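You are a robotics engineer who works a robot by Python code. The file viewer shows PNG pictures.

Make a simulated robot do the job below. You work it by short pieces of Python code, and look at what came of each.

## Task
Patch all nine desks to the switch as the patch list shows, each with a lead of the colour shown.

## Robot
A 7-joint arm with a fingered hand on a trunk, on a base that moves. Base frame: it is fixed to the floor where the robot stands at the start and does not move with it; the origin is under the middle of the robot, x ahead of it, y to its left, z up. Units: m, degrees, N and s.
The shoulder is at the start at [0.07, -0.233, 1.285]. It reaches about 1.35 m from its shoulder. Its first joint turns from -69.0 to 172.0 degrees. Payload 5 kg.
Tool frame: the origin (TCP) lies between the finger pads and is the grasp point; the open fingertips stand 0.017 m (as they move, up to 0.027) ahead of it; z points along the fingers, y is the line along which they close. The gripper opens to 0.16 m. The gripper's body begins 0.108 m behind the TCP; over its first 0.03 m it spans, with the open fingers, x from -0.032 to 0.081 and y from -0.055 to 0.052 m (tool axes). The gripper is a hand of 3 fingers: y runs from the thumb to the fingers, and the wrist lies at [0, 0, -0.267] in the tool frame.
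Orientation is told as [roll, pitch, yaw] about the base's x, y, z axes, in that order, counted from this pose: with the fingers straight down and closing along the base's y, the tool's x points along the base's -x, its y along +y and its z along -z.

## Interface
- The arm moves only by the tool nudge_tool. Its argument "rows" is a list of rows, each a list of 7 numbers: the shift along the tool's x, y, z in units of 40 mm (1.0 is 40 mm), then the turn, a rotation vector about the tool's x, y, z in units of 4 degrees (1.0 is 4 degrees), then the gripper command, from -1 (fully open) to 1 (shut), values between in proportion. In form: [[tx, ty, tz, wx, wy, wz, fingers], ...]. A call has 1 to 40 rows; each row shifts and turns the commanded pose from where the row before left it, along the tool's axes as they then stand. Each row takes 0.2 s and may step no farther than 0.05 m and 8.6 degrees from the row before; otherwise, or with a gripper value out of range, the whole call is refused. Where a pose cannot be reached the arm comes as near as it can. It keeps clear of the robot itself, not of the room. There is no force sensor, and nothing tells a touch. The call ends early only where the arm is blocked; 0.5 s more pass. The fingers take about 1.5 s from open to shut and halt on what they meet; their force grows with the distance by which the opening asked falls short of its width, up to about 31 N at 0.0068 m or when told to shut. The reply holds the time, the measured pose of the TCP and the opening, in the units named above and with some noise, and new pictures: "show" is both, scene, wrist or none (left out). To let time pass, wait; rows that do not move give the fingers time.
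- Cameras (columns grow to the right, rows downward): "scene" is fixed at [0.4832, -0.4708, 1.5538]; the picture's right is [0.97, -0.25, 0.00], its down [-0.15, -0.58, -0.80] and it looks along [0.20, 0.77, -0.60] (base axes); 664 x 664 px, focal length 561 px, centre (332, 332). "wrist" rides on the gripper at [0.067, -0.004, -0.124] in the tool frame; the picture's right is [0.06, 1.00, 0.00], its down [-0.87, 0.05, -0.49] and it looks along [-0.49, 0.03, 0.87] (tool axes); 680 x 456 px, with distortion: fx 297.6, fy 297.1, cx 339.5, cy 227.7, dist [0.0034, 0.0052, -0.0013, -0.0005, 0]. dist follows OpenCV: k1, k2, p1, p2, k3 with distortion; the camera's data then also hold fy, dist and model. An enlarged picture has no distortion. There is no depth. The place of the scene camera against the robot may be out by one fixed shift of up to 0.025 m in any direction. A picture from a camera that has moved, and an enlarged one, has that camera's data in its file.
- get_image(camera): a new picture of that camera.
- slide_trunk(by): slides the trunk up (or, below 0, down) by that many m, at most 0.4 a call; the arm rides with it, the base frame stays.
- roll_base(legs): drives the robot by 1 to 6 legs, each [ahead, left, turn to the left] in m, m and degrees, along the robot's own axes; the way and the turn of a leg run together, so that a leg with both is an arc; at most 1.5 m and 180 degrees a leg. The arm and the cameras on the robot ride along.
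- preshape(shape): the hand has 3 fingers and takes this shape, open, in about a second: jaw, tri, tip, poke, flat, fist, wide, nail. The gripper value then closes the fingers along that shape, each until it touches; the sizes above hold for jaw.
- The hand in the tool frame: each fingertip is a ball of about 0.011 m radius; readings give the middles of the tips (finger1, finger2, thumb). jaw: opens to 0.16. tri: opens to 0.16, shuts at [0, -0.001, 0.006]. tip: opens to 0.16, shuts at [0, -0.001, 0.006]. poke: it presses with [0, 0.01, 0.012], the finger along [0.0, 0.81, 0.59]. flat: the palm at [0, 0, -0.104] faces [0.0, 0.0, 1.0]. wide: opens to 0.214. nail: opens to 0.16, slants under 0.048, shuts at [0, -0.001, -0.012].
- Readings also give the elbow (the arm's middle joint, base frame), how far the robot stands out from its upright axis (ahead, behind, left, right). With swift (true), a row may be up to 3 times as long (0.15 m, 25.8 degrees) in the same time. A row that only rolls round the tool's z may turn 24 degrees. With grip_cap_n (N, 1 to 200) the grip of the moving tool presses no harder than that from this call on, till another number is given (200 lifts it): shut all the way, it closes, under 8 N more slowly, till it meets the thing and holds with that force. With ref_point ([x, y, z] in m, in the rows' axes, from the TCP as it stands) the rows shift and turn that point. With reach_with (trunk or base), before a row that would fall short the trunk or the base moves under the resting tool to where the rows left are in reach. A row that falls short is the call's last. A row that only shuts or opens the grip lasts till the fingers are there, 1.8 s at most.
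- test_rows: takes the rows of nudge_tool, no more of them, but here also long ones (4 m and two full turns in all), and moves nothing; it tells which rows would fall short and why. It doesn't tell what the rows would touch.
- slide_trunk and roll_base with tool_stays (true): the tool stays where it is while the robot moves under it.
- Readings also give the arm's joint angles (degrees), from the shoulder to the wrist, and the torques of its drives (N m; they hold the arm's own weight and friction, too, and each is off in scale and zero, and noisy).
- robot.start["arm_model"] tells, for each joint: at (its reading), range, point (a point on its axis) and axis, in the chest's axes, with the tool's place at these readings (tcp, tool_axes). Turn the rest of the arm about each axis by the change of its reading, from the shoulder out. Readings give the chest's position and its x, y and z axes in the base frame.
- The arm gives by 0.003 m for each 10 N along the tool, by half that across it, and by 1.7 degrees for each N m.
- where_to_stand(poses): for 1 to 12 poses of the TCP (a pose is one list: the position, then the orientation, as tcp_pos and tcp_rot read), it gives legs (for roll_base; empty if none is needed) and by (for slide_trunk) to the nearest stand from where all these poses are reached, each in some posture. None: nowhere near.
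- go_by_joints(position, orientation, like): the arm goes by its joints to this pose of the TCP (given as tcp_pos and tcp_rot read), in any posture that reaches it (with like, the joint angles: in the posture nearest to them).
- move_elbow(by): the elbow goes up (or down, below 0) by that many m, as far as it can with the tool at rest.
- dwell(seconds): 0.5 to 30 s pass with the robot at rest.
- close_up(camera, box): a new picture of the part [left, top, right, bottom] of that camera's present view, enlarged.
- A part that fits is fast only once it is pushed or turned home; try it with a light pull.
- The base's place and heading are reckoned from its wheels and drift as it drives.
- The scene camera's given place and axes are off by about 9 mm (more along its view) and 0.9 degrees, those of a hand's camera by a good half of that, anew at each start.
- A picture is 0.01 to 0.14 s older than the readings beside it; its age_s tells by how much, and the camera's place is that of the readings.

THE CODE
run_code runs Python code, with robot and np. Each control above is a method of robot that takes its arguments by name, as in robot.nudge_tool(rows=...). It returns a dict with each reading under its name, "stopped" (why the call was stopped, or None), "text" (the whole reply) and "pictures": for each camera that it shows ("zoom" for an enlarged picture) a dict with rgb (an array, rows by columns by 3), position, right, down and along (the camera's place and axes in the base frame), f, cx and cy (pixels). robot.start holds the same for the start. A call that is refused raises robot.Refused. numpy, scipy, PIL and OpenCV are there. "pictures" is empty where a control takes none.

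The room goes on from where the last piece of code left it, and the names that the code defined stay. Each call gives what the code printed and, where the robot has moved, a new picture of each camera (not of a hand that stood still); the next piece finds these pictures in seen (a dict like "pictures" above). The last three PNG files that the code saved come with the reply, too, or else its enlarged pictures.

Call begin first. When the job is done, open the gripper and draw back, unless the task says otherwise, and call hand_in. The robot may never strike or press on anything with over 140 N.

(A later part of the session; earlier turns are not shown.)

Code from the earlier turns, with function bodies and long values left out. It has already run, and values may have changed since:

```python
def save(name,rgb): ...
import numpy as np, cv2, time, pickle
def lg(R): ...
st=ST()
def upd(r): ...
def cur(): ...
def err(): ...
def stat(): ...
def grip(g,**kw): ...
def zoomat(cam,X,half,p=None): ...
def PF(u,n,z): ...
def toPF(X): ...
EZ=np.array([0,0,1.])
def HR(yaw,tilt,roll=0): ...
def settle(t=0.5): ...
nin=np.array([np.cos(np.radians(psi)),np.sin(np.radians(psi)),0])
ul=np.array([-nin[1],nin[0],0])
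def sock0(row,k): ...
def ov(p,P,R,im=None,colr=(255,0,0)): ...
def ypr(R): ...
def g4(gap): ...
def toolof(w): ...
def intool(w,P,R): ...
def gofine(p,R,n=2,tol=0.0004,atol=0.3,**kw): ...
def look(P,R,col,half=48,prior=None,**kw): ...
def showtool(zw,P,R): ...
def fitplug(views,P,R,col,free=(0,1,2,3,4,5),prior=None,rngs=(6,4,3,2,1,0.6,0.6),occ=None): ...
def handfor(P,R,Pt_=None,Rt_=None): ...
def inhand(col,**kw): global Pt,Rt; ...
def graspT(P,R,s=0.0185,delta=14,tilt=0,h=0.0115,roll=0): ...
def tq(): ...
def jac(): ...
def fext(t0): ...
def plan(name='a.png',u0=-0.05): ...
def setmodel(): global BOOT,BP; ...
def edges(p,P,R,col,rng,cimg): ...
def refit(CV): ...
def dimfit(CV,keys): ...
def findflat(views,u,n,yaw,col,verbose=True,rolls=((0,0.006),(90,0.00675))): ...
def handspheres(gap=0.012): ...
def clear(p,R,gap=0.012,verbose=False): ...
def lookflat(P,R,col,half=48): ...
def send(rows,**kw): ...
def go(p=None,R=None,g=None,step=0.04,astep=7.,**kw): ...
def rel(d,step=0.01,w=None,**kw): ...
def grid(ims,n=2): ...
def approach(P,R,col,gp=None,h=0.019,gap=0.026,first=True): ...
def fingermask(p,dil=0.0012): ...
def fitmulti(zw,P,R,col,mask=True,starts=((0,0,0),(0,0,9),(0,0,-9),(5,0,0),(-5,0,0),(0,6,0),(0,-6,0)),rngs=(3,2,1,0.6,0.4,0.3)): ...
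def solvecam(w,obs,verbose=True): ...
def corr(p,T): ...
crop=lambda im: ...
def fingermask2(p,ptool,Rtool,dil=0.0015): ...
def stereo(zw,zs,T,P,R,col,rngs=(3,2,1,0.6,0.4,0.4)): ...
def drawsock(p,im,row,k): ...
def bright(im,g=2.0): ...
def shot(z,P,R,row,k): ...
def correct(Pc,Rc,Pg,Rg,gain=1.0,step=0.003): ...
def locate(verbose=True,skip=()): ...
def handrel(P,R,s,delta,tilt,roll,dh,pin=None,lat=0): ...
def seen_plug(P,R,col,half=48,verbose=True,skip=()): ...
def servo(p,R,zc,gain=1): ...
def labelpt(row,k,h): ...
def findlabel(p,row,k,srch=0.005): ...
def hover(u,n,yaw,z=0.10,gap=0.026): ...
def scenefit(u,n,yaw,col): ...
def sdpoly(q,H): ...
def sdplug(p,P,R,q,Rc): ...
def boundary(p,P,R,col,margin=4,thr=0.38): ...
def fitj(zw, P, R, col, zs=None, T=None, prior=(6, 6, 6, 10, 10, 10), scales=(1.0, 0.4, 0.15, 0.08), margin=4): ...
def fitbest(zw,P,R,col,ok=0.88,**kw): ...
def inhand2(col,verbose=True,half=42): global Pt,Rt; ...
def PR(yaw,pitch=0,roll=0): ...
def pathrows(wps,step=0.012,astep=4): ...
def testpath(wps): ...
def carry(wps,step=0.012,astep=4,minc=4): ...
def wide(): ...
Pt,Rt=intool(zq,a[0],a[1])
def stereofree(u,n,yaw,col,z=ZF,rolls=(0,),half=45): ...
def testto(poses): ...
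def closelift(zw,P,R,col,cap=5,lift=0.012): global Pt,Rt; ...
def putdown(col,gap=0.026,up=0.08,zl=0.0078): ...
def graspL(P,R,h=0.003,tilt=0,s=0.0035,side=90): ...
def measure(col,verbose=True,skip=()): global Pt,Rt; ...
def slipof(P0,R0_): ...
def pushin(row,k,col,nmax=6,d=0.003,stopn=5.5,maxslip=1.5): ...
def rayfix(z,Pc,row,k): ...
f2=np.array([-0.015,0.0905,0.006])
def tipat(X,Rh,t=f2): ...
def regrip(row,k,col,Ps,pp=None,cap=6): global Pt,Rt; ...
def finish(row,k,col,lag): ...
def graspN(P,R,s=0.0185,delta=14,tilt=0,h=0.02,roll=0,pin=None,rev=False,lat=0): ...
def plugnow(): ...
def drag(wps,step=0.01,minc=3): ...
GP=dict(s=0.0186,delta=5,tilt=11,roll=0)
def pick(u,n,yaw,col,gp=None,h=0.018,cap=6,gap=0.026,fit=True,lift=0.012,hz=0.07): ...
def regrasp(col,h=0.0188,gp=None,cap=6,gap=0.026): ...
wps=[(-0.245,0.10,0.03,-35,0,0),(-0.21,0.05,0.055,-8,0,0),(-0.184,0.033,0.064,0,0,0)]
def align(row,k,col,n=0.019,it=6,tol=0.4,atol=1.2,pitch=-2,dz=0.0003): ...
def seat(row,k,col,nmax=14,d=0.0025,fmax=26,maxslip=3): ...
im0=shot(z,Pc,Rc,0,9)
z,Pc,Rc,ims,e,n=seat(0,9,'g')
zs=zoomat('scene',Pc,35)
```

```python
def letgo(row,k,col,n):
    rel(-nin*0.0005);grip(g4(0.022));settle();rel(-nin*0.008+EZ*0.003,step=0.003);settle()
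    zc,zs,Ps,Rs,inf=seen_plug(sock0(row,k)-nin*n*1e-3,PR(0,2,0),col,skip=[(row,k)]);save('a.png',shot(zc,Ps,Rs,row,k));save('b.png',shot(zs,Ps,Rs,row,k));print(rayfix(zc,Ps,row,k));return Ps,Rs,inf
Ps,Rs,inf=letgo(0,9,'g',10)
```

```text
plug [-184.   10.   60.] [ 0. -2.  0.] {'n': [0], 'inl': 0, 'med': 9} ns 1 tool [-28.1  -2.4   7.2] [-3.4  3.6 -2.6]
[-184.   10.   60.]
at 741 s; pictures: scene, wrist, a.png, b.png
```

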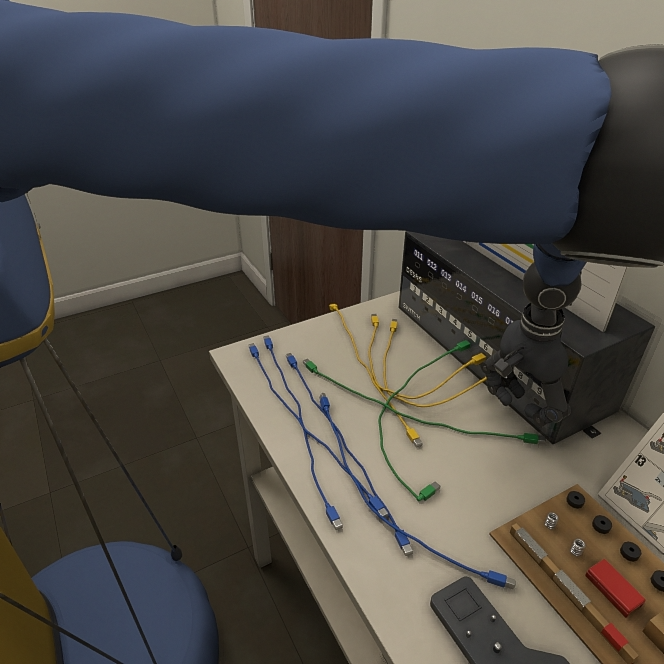

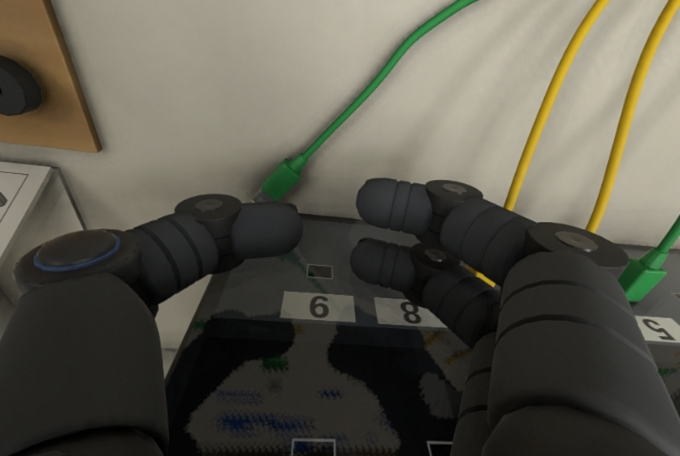

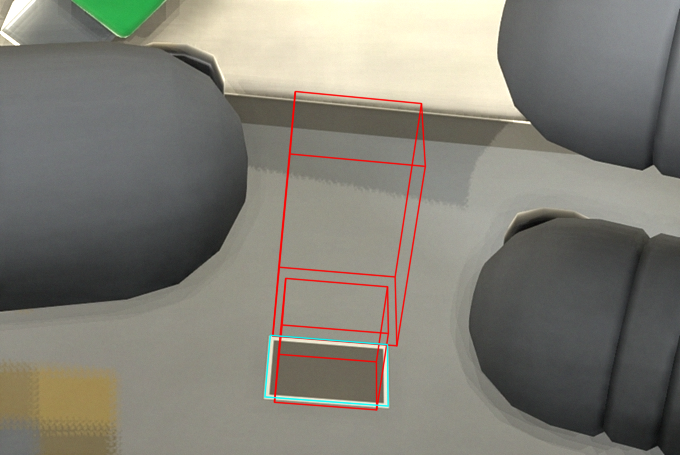

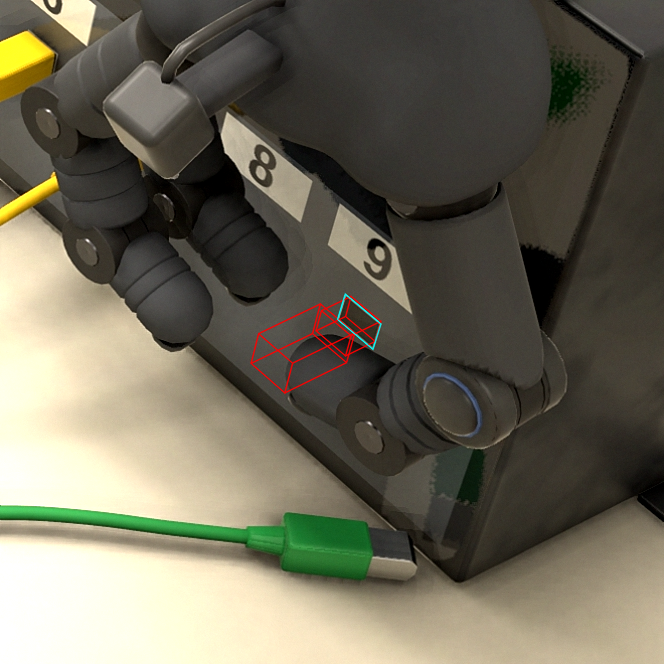

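```python
rel(-nin*0.04+EZ*0.03,step=0.015);go(PF(-0.18,0.14,0.13),HR(-45,0));settle()
P,R,zs=scenefit(-0.222,0.022,-42,'g');save('a.png',ov(zs,P,R))
Rh=HR(-90,0,-7);go(tipat(PF(-0.185,0.04,0.11),Rh),Rh,g=-1);settle(1.0);stat()
go(tipat(PF(-0.185,0.026,0.04),Rh),Rh,step=0.012);settle();p,R_=cur();print(toPF(p+R_@f2));save('b.png',zoomat('scene',PF(-0.2,0.04,0.02),60)['rgb'])
```

```text
scene [-220.2   16.7    6.1] -38.9 {'n': [90], 'inl': 77, 'med': 0.092}
t 747.5 pos [0.8687, 0.1081, 0.9253] rot [-7.1, 0.3, -74.6] gap 0.1601 err [ 0.1 -0.9 -1.6] [0.26 0.18 0.32] q [94.4, 45.5, -114.6, 98.5, -72.7, 5.3, 140.9] chest [0.0899, 0.2454, 1.4288]
[-0.1858  0.0264  0.0416]
at 750 s; pictures: scene, wrist, a.png, b.png
```

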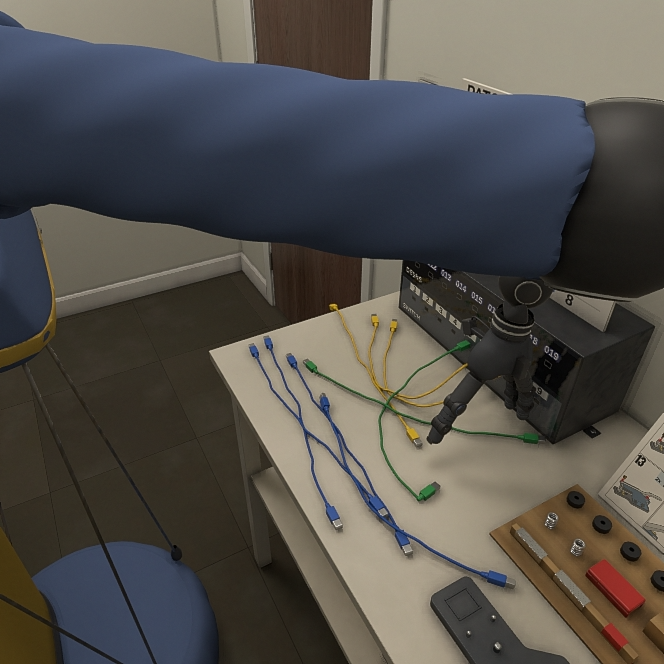

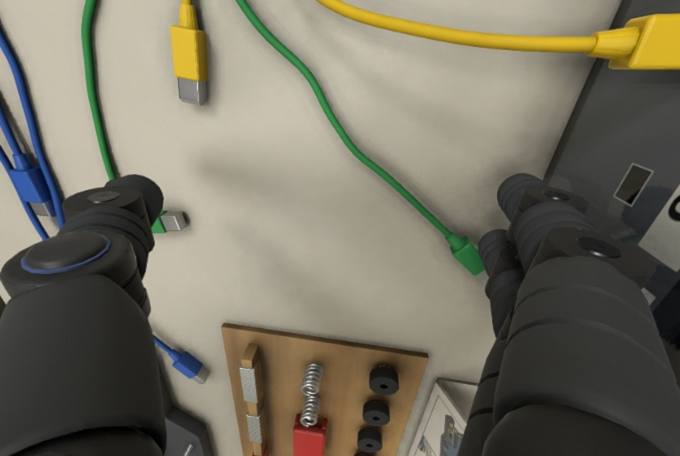

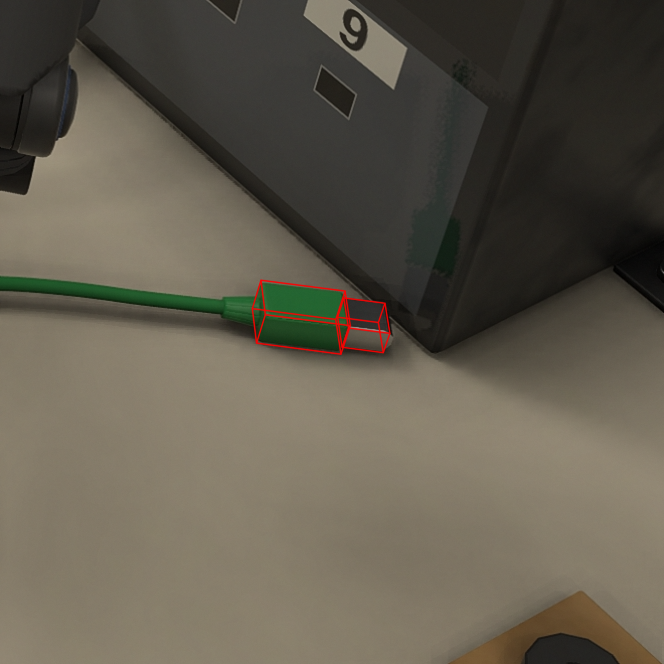

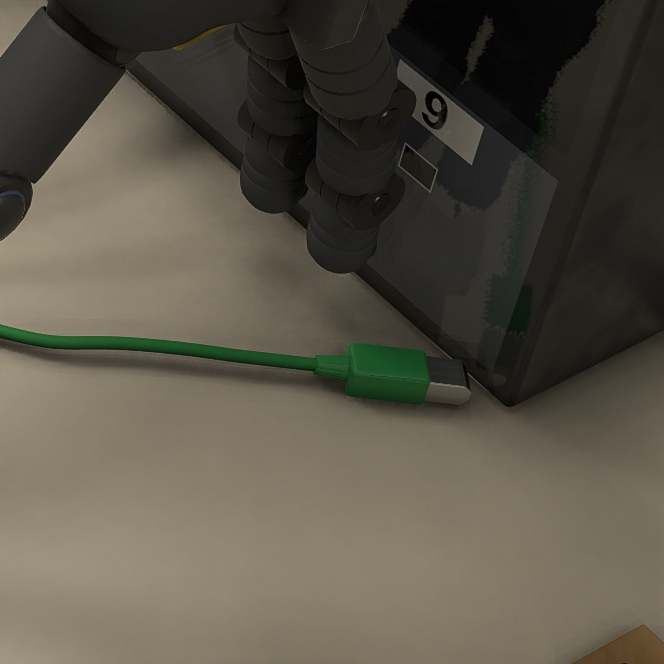

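```python
p,R_=cur();rel(PF(-0.187,0.023,0.0142)-(p+R_@f2),step=0.005);settle()
rel(-ul*0.026-nin*0.016,step=0.004);settle();a=zoomat('scene',PF(-0.23,0.05,0.02),60)['rgb']
rel(-ul*0.018-nin*0.024,step=0.004);settle();b=zoomat('scene',PF(-0.23,0.05,0.02),60)['rgb'];save('a.png',grid([a,b]));p,R_=cur();print(toPF(p+R_@f2))
```

```text
[-0.2307  0.0637  0.0154]
at 757 s; pictures: scene, wrist, a.png
```

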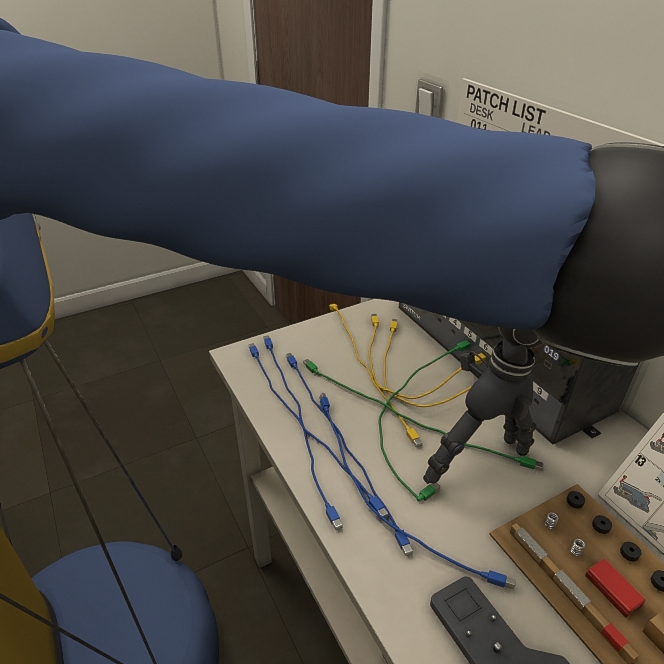

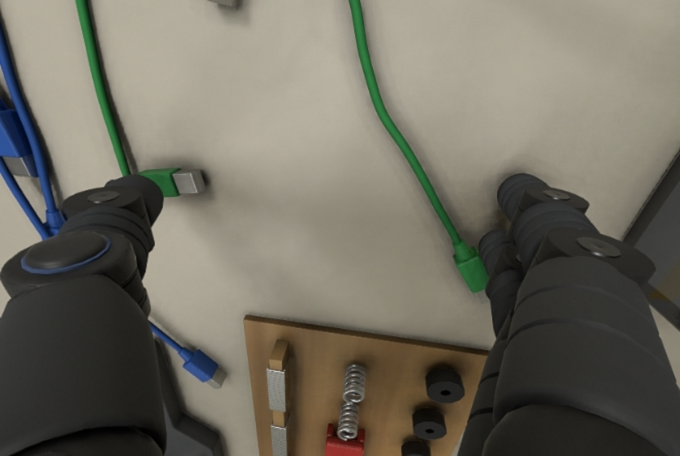

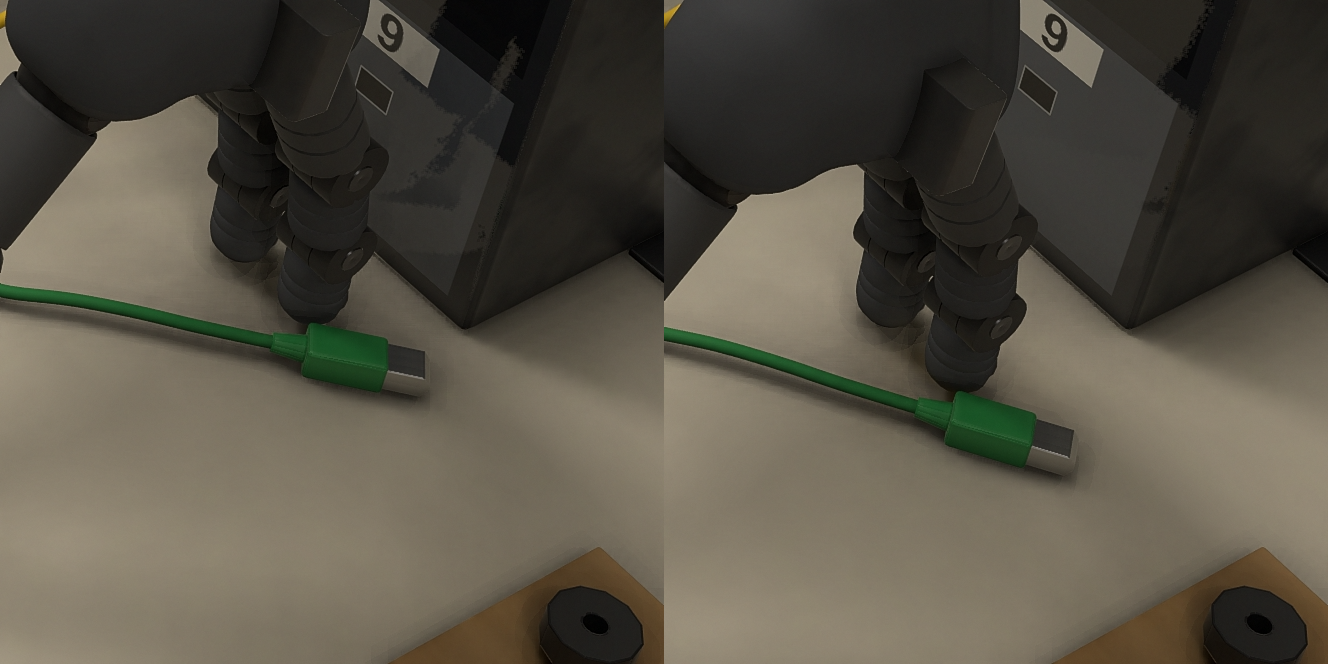

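```python
rel(-ul*0.010-nin*0.030,step=0.004);settle();rel(ul*0.002+nin*0.003+EZ*0.02,step=0.005);rel(EZ*0.05,step=0.02);grip(g4(0.026));settle()
inf=pick(-0.269,0.097,-63,'g',gp=dict(s=0.0182,delta=8,tilt=11,roll=0),h=0.0183,cap=7.5)
```

```text
scene [-274.7   87.7    6.1] -61.6 {'n': [98], 'inl': 81, 'med': 0.104}
flat [-272.6   88.2    6.1] -61.1 {'n': [114], 'inl': 111, 'med': 0.031} | freez [-272.4   88.3    6.5] {'n': [113], 'inl': 110, 'med': 0.029}
flat [-273.4   88.1    6.1] -61.2 {'n': [111], 'inl': 109, 'med': 0.056} | freez [-272.8   88.5    6.8] {'n': [111], 'inl': 107, 'med': 0.037}
flat [-272.6   87.4    6.1] -61.1 {'n': [109], 'inl': 106, 'med': 0.047} | freez [-272.3   87.7    6.5] {'n': [110], 'inl': 105, 'med': 0.038}
 off (along,lat,up) [ 2.9  0.1 -0.1]
flat [-273.3   88.4    6.1] -61.1 {'n': [108], 'inl': 105, 'med': 0.046} | freez [-273.    88.6    6.5] {'n': [109], 'inl': 103, 'med': 0.034}
 off (along,lat,up) [0.3 0.2 0.6]
inhand [-23.1  -2.5   2.5] [-2.3 14.6 -4.5] {'inl': 74, 'n': [94, 0], 'med': 0.023, 'frac': 0.88, 'cost': 1.24} [[0.0146, 0.0079, -0.0111], [-0.0148, 0.0124, -0.0113], [-0.0004, -0.0167, -0.0127]]
inhand [-24.7  -2.6   6. ] [-2.8 13.  -9.1] {'inl': 65, 'n': [97, 0], 'med': 0.073, 'frac': 0.83, 'cost': 1.54} [[0.0146, 0.0079, -0.0111], [-0.0148, 0.0124, -0.0113], [-0.0004, -0.0167, -0.0127]]
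t 777.7 pos [0.9208, 0.0342, 0.8171] rot [-1.1, -10.7, -37.8] gap 0.0028 err [ 0.9 -0.1  0.2] [ 0.47 -0.12  0.23] q [87.5, 46.8, -120.0, 94.9, -61.5, -15.1, 100.0] chest [0.0904, 0.2447, 1.4397]
at 778 s; pictures: scene, wrist, a.png
```

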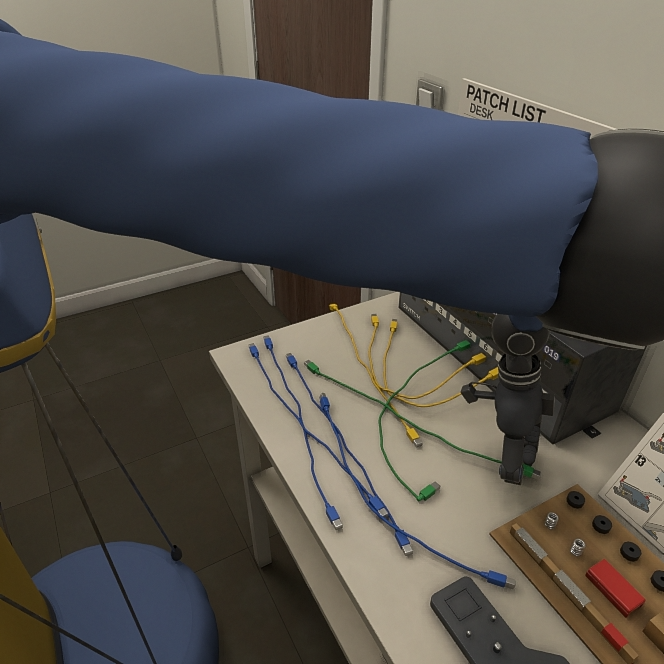

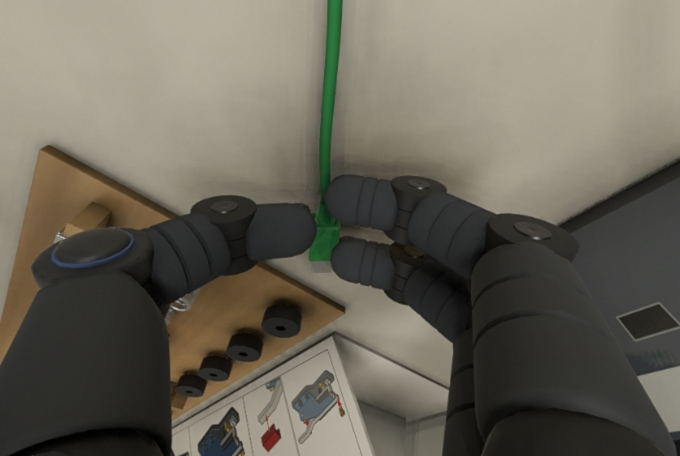

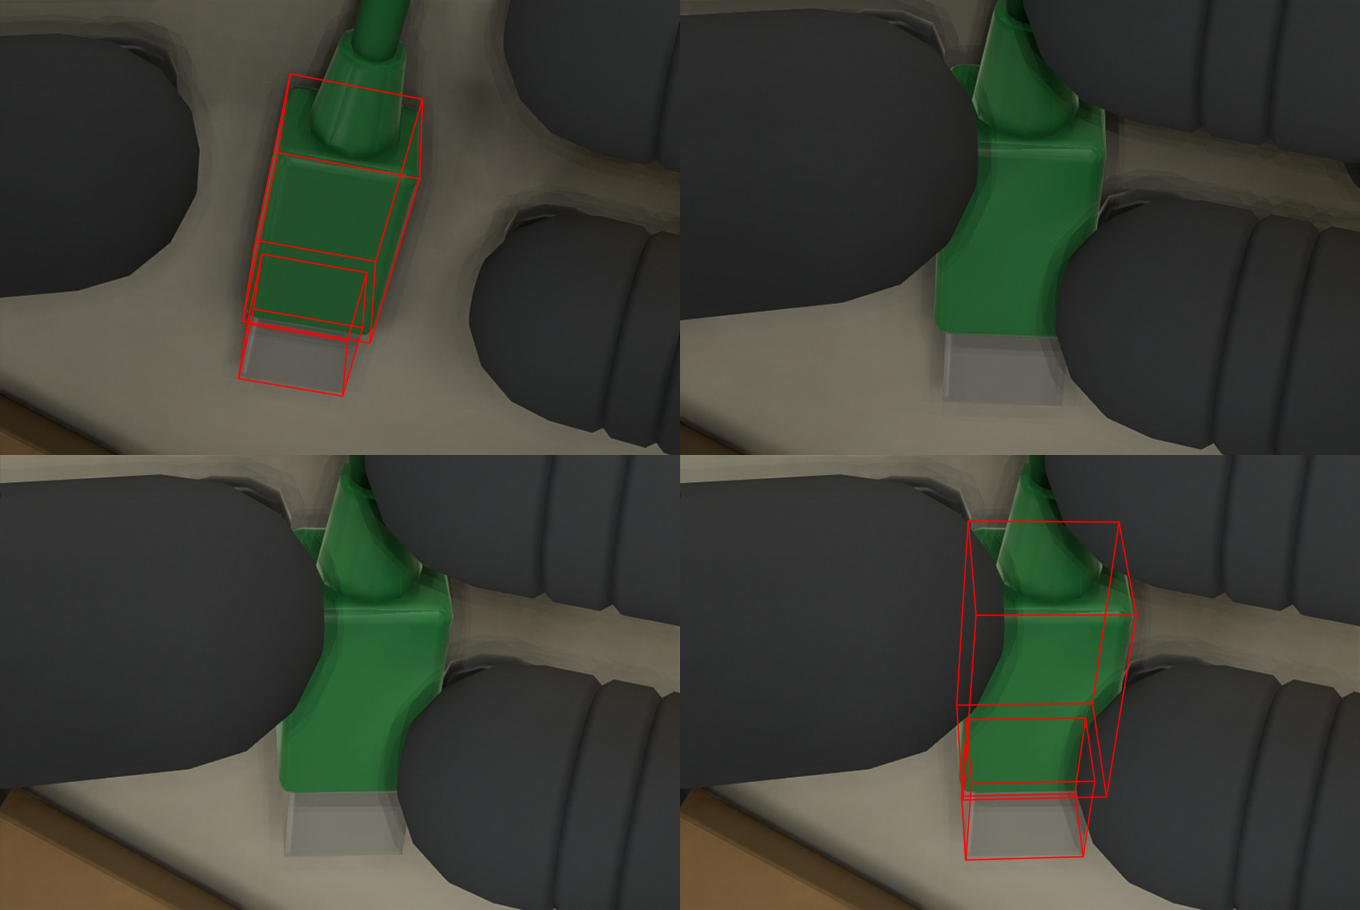

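```python
wps=[(-0.26,0.08,0.03,-35,0,-4),(-0.21,0.05,0.055,-8,0,0),(-0.184,0.033,0.064,0,0,0)]
carry(wps,step=0.01);z,Pc,Rc=align(0,9,'g',pitch=0);im0=shot(z,Pc,Rc,0,9);print(st.r['fingertips']);s0=shot(zoomat('scene',Pc,35),Pc,Rc,0,9)
z,Pc,Rc,ims,e,n=seat(0,9,'g',maxslip=1.5);save('a.png',grid([im0]+ims[-3:]));zs=zoomat('scene',Pc,35);save('b.png',grid([s0,shot(zs,Pc,Rc,0,9)]));print(st.r['fingertips'])
```

```text
tool [-24.   -2.9   5.2] [ -3.6  14.2 -10. ] | PF [-182.3   35.2   64.7] [-0.3  1.7 -0.6] frac 0.88 ns 3
tool [-23.9  -2.9   5.1] [-3.6 15.5 -9.4] | PF [-185.1   19.9   58.8] [-0.2  1.3  0.5] frac 0.96 ns 2
tool [-23.9  -2.9   5.1] [-3.7 15.4 -9.5] | PF [-183.7   19.6   61.2] [ 0.4 -0.4  0.1] frac 0.93 ns 2
tool [-23.9  -2.9   5.1] [-3.6 15.5 -9.4] | PF [-184.9   18.2   60.1] [-0.4 -0.  -0.2] frac 0.95 ns 2
tool [-23.9  -2.9   5.1] [-3.6 15.5 -9.5] | PF [-183.4   18.8   60.5] [ 0.3  0.2 -0.2] frac 0.95 ns 2
tool [-24.   -2.9   5.3] [-3.6 15.  -9.5] | PF [-184.    19.5   61. ] [-0.1 -0.5 -0. ] frac 0.91 ns 2
clear {'table': (57.2, 50), 'panel': (23.6, 17), 'list': (79.9, 60), 'plugs': (38.1, 21)}
[[0.0146, 0.0079, -0.0111], [-0.0148, 0.0124, -0.0113], [-0.0004, -0.0167, -0.0127]]
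  n 16.1 F 0.0 lag 0.6 slip 0.0 rot 0.3 [-184.1   16.3   60.1] [-0.1  0.4  0.5] frac 0.93 20.1 37.2
  n 14.4 F 0.7 lag -0.5 slip -0.1 rot 0.5 [-184.    14.3   59.9] [-0.1  0.4  0.7] frac 0.94 18.0 36.6
  n 11.4 F -0.9 lag 0.9 slip -0.2 rot 0.4 [-184.3   11.7   60.2] [-0.3 -0.2  0.5] frac 0.91 15.4 36.6
  n 9.7 F 1.5 lag 0.2 slip 0.1 rot 0.8 [-184.3   10.1   60.4] [-0.7  0.1 -0.3] frac 0.95 13.8 36.6
  n 7.4 F 1.5 lag 0.5 slip 0.2 rot 1.0 [-184.2    8.    60.5] [-0.8  0.1 -0.6] frac 0.96 11.6 36.6
  n 6.6 F 4.2 lag 2.1 slip 0.0 rot 1.2 [-184.3    7.2   60.5] [-0.7 -0.5 -0.7] frac 0.95 10.6 36.5
  n 5.5 F 7.5 lag 3.9 slip 0.2 rot 1.7 [-184.1    5.2   59.8] [-0.9 -1.  -0.8] frac 0.96 8.4 35.9
  n 5.4 F 8.2 lag 5.2 slip 1.0 rot 1.2 [-184.4    6.3   60.8] [-0.4 -0.4 -0.7] frac 0.95 8.5 36.6
  n 5.0 F 8.7 lag 3.9 slip 3.4 rot 1.2 [-184.4    5.6   60.5] [ 0.1 -0.6 -0.5] frac 0.96 5.5 36.6
[[0.0146, 0.0079, -0.0111], [-0.0148, 0.0124, -0.0113], [-0.0004, -0.0167, -0.0127]]
at 799 s; pictures: scene, wrist, a.png, b.png
```

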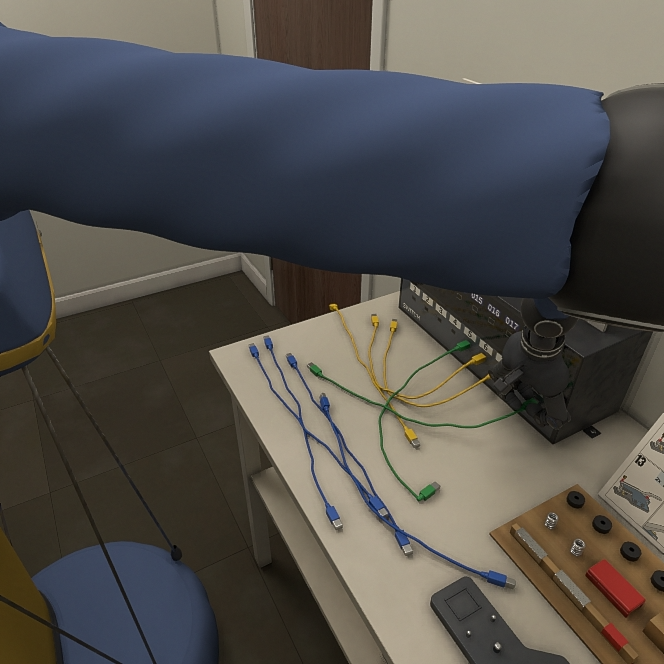

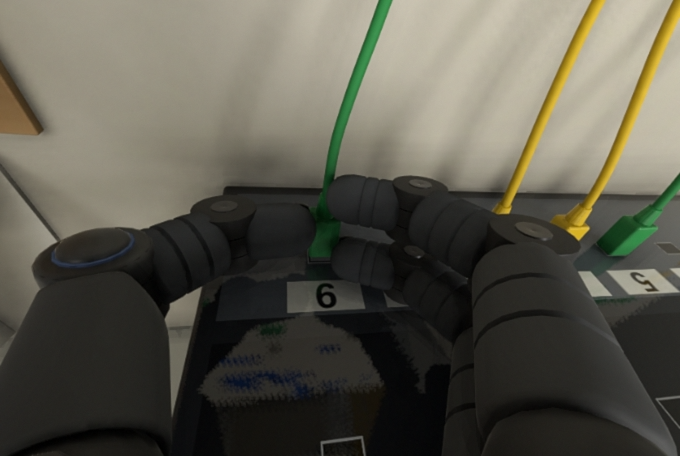

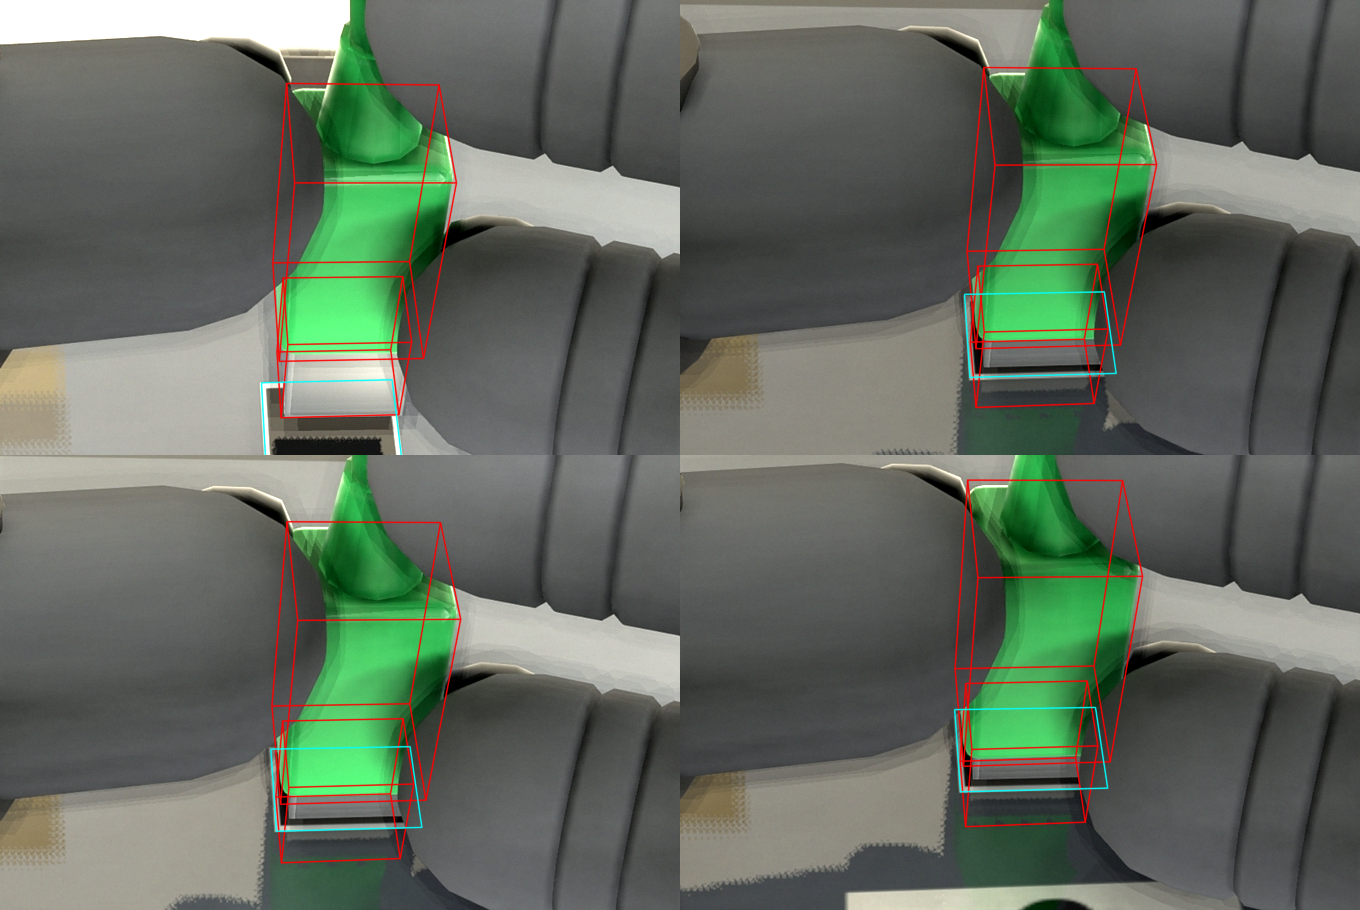

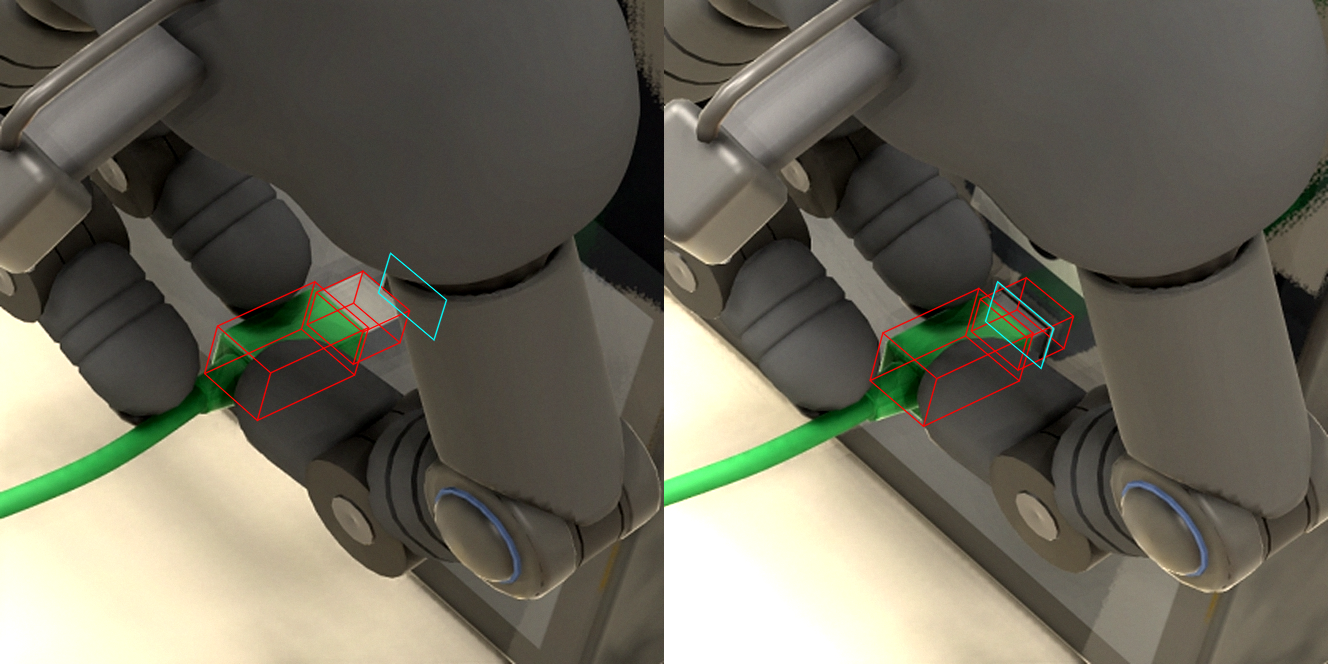

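```python
rel(-nin*0.003);Ps,Rs,inf=letgo(0,9,'g',5);assert inf['inl']>40
PP=dict(s=0.0278,delta=2,tilt=12,roll=0,dh=0.0122,lat=0.002)
z,Pc,Rc=regrip(0,9,'g',Ps);im0=shot(z,Pc,Rc,0,9)
z,Pc,Rc,ims,e,n=seat(0,9,'g',maxslip=4);print(n,e)
if n<2: ims.append(finish(0,9,'g',e))
save('a.png',grid([im0]+ims[-3:]))
```

```text
plug [-183.8    4.2   60. ] [-0.7 -3.2 -3.5] {'n': [100, 53], 'inl': 130, 'med': 0.059} ns 1 tool [-26.8  -4.3   9.5] [ -3.6  11.8 -13.3]
[-183.8329    4.2657   60.    ]
plug [-183.8    4.2   60. ] [-0.7 -3.2 -3.5] {'n': [100, 53], 'inl': 129, 'med': 0.054} ns 1 tool [-26.8  -4.3   9.5] [ -3.7  11.7 -13.2]
 n 4.2 d [-3.7 -1.7 -4.1] clear (24.4, 23) (15.0, 17)
 n 4.1 d [-0.4  0.2  0.1] clear (24.4, 23) (14.8, 17)
tool [-30.3  -2.6   4.6] [-1.  12.6 -0.5] | PF [-184.3    6.3   61.1] [ 0.9  0.6 -0.8] frac 0.92 ns 1
[[0.0147, 0.0074, -0.0125], [-0.0151, 0.0119, -0.0115], [0.0001, -0.0151, -0.0133]] [-184.4    5.1   60. ]
  n 4.9 F 2.0 lag 1.9 slip -0.3 rot 3.5 [-184.2    6.3   61.2] [-0.2 -2.7 -0.8] frac 0.86 15.3 28.9
  n 5.1 F 6.7 lag 4.3 slip -0.0 rot 1.5 [-184.     6.9   61.5] [-0.4 -0.3 -0.5] frac 0.87 14.6 28.2
  n 2.7 F 9.6 lag 5.0 slip -0.2 rot 2.4 [-184.     3.4   60.7] [-0.2 -1.4 -0.4] frac 0.89 11.9 28.0
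  n -2.6 F 8.4 lag 5.0 slip -0.2 rot 2.4 [-183.9    1.3   63.3] [ 0.4 -9.   0.2] frac 0.73 8.8 28.1
-2.608740187391325 5.034563575466032
 after pull n 0.5 lag -2.5
 seat [-184.49    0.31   60.  ] {'n': [108], 'inl': 60, 'med': 0.129}
[(0, 5), (0, 6), (0, 7), (0, 9)]
at 817 s; pictures: scene, wrist, b.png, a.png
```

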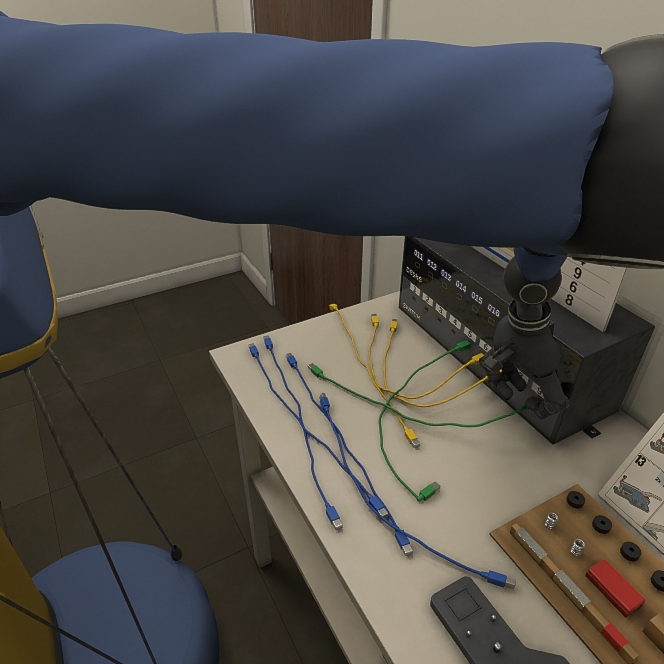

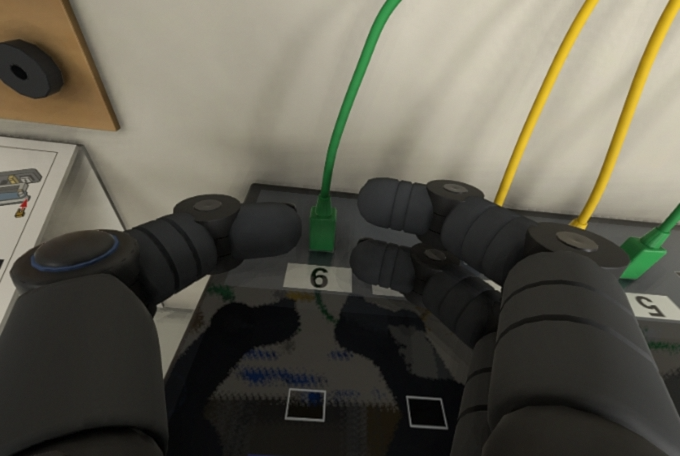

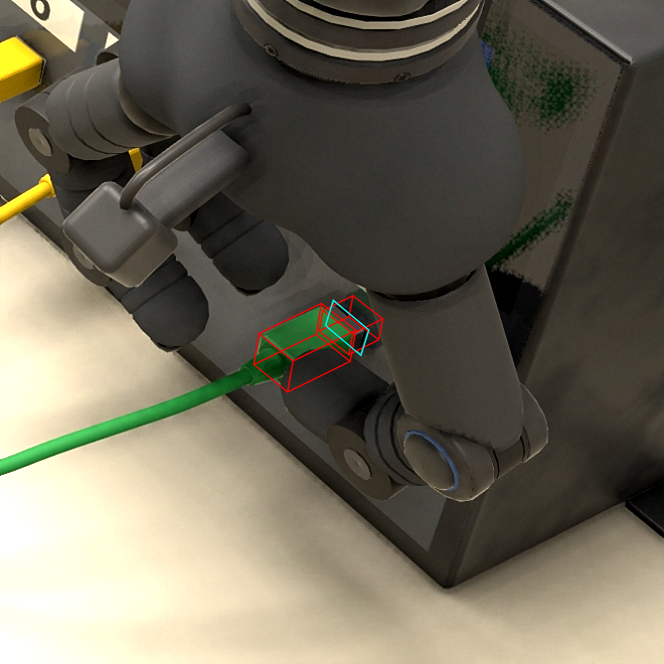

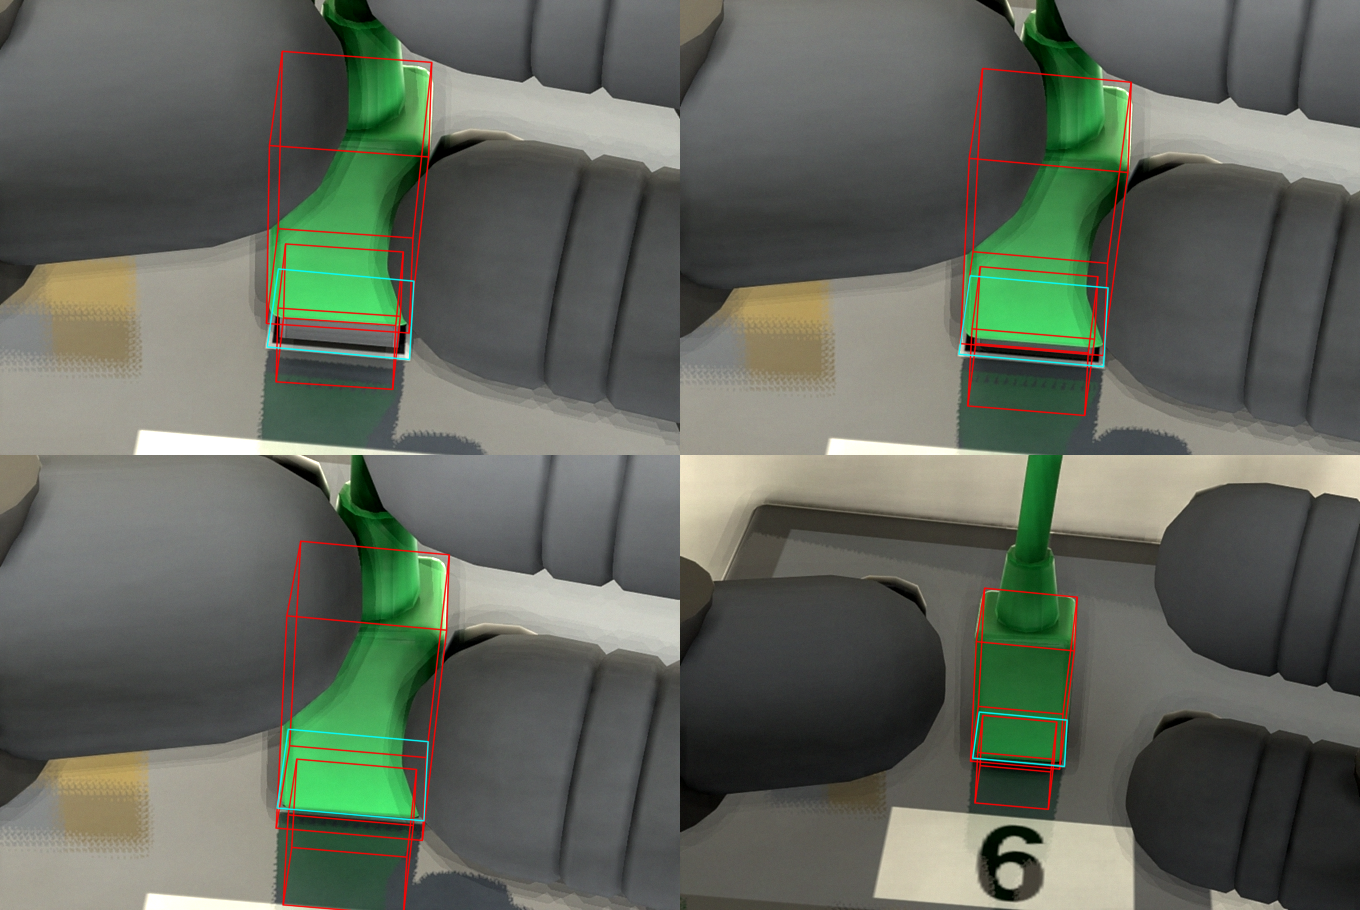

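```python
rel(EZ*0.05-nin*0.02,step=0.015);go(PF(-0.1,0.2,0.16),HR(20,10),step=0.03);go(PF(0.02,0.305,0.09),HR(79,11),g=g4(0.026));upd(robot.move_elbow(by=0.1));settle();plan('b.png',0)
(Pw,Rw,Ps,Rs),im=stereofree(0.045,0.30,74,'b',rolls=(35,-35,0));save('a.png',im)
```

```text
35 wrist [ 47.1 301.2   4.4] [74.6 -3.1 16.1] {'n': [92], 'inl': 81, 'med': 0.044} scene [ 50.9 297.8   4.6] [74.6 -0.1 20.6] {'n': [50], 'inl': 47, 'med': 0.051}
-35 wrist [ 47.2 300.8   5. ] [ 74.3  -2.3 -10.6] {'n': [87], 'inl': 71, 'med': 0.042} scene [ 50.1 298.2   5.2] [74.6 -0.2 15.5] {'n': [56], 'inl': 42, 'med': 0.085}
0 wrist [ 45.8 301.    6.7] [74.3  2.2 -8.5] {'n': [84], 'inl': 69, 'med': 0.032} scene [ 48.5 299.    6.9] [74.5  0.4 15. ] {'n': [52], 'inl': 39, 'med': 0.081}
at 825 s; pictures: scene, wrist, b.png, a.png
```

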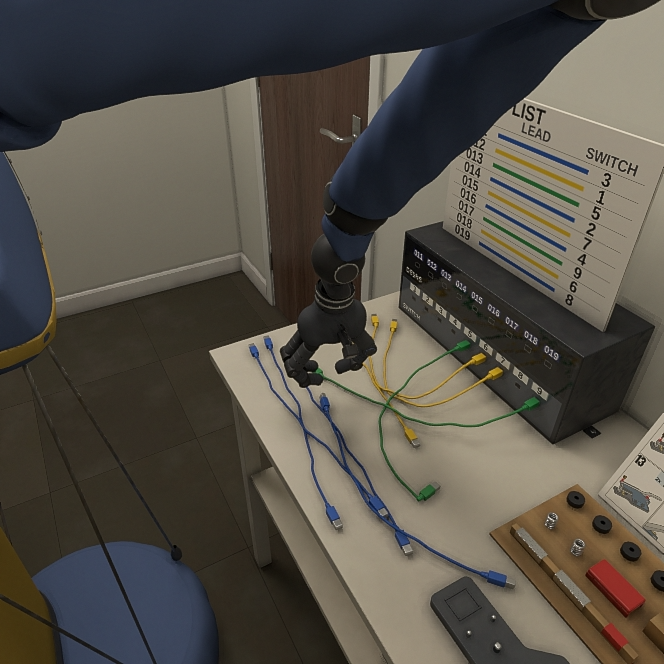

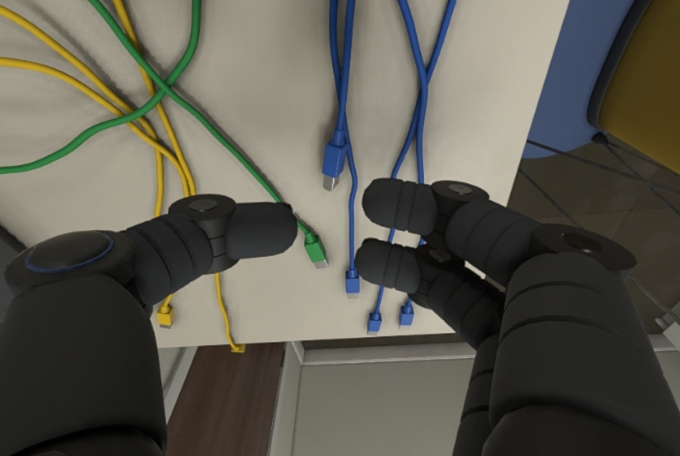

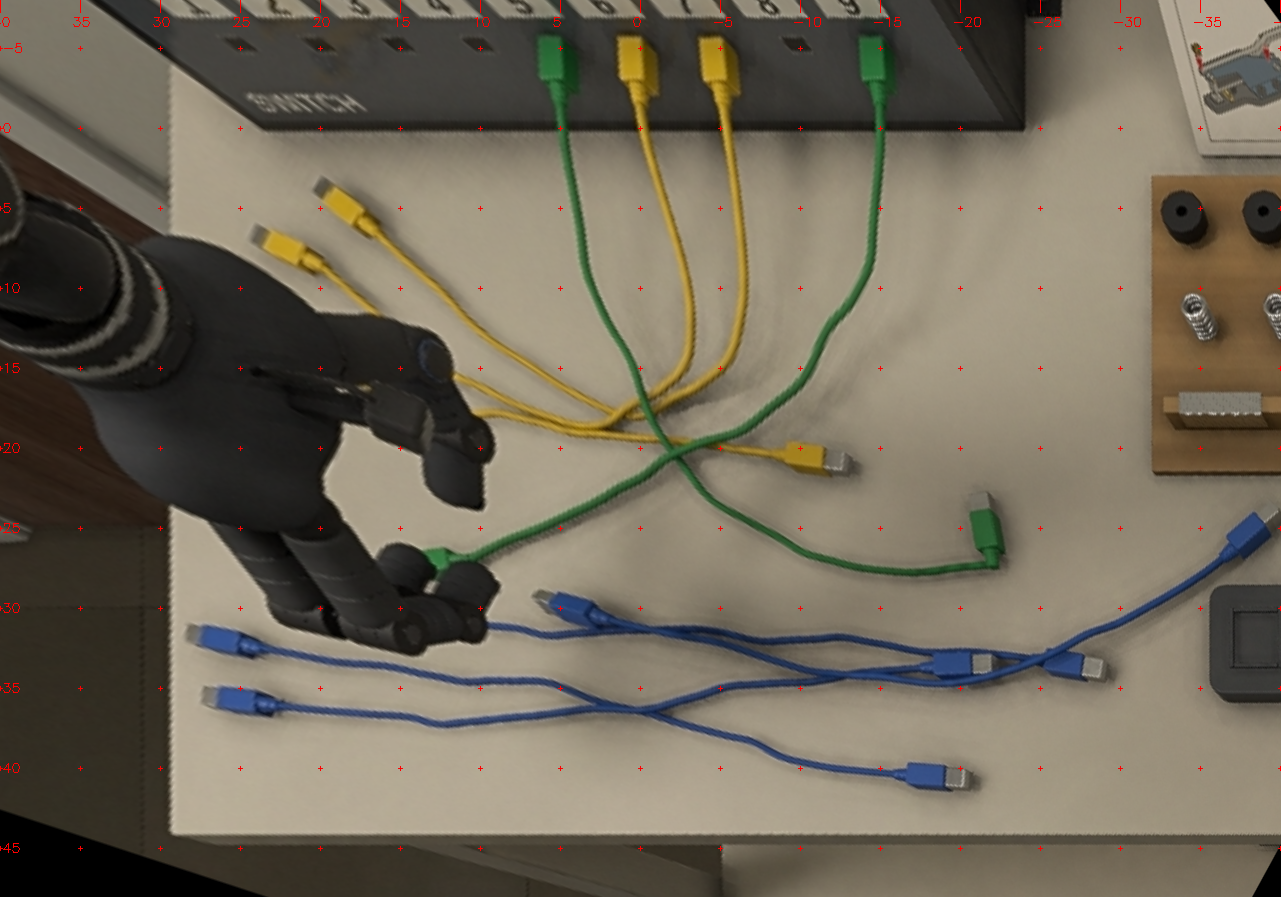

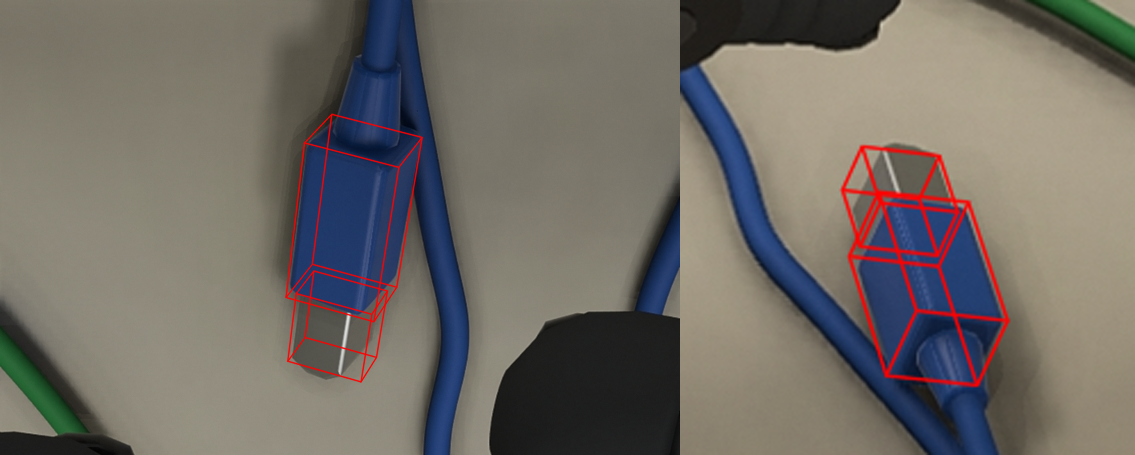

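```python
P=PF(0.0455,0.3005,0.0085);R=PR(74.5,-3,30);gp=dict(s=0.0175,delta=3,tilt=8,roll=8)
p,Rh=graspN(P,R,h=0.035,**gp);go(p,Rh,step=0.012);settle()
zw=zoomat('wrist',P-R[:,0]*0.01,55);Pa,Ra,ia=fitplug([zw],P,R,'b',prior=[5,5,1,8,5,10]);print((toPF(Pa)*1e3).round(1),ypr(Ra),ia);im0=ov(zw,Pa,Ra)
p,Rh=graspN(Pa,Ra,h=0.0215,**gp);print(clear(p,Rh,0.026));go(p,Rh,step=0.003);settle()
zw=zoomat('wrist',P-R[:,0]*0.01,48);Pa,Ra,ia=fitplug([zw],Pa,Ra,'b',prior=[5,5,1,8,5,10]);print((toPF(Pa)*1e3).round(1),ypr(Ra),ia,showtool(zw,Pa,Ra));save('a.png',grid([im0,ov(zw,Pa,Ra)]));save('b.png',zoomat('scene',P,45)['rgb'])
```

```text
[ 45.1 301.5   8.4] [69.7397  1.8713 23.479 ] {'n': [67], 'inl': 43, 'med': 0.108}
{'table': (5.0, 50), 'panel': (222.1, 43), 'list': (287.7, 59), 'plugs': (197.1, 43)}
[ 44.9 300.2   8.2] [68.551   1.3317 21.899 ] {'n': [71], 'inl': 46, 'med': 0.096} (array([-23. ,  -7.7,   1.4]), array([-5.4,  9.3, 13.3]))
at 830 s; pictures: scene, wrist, a.png, b.png
```

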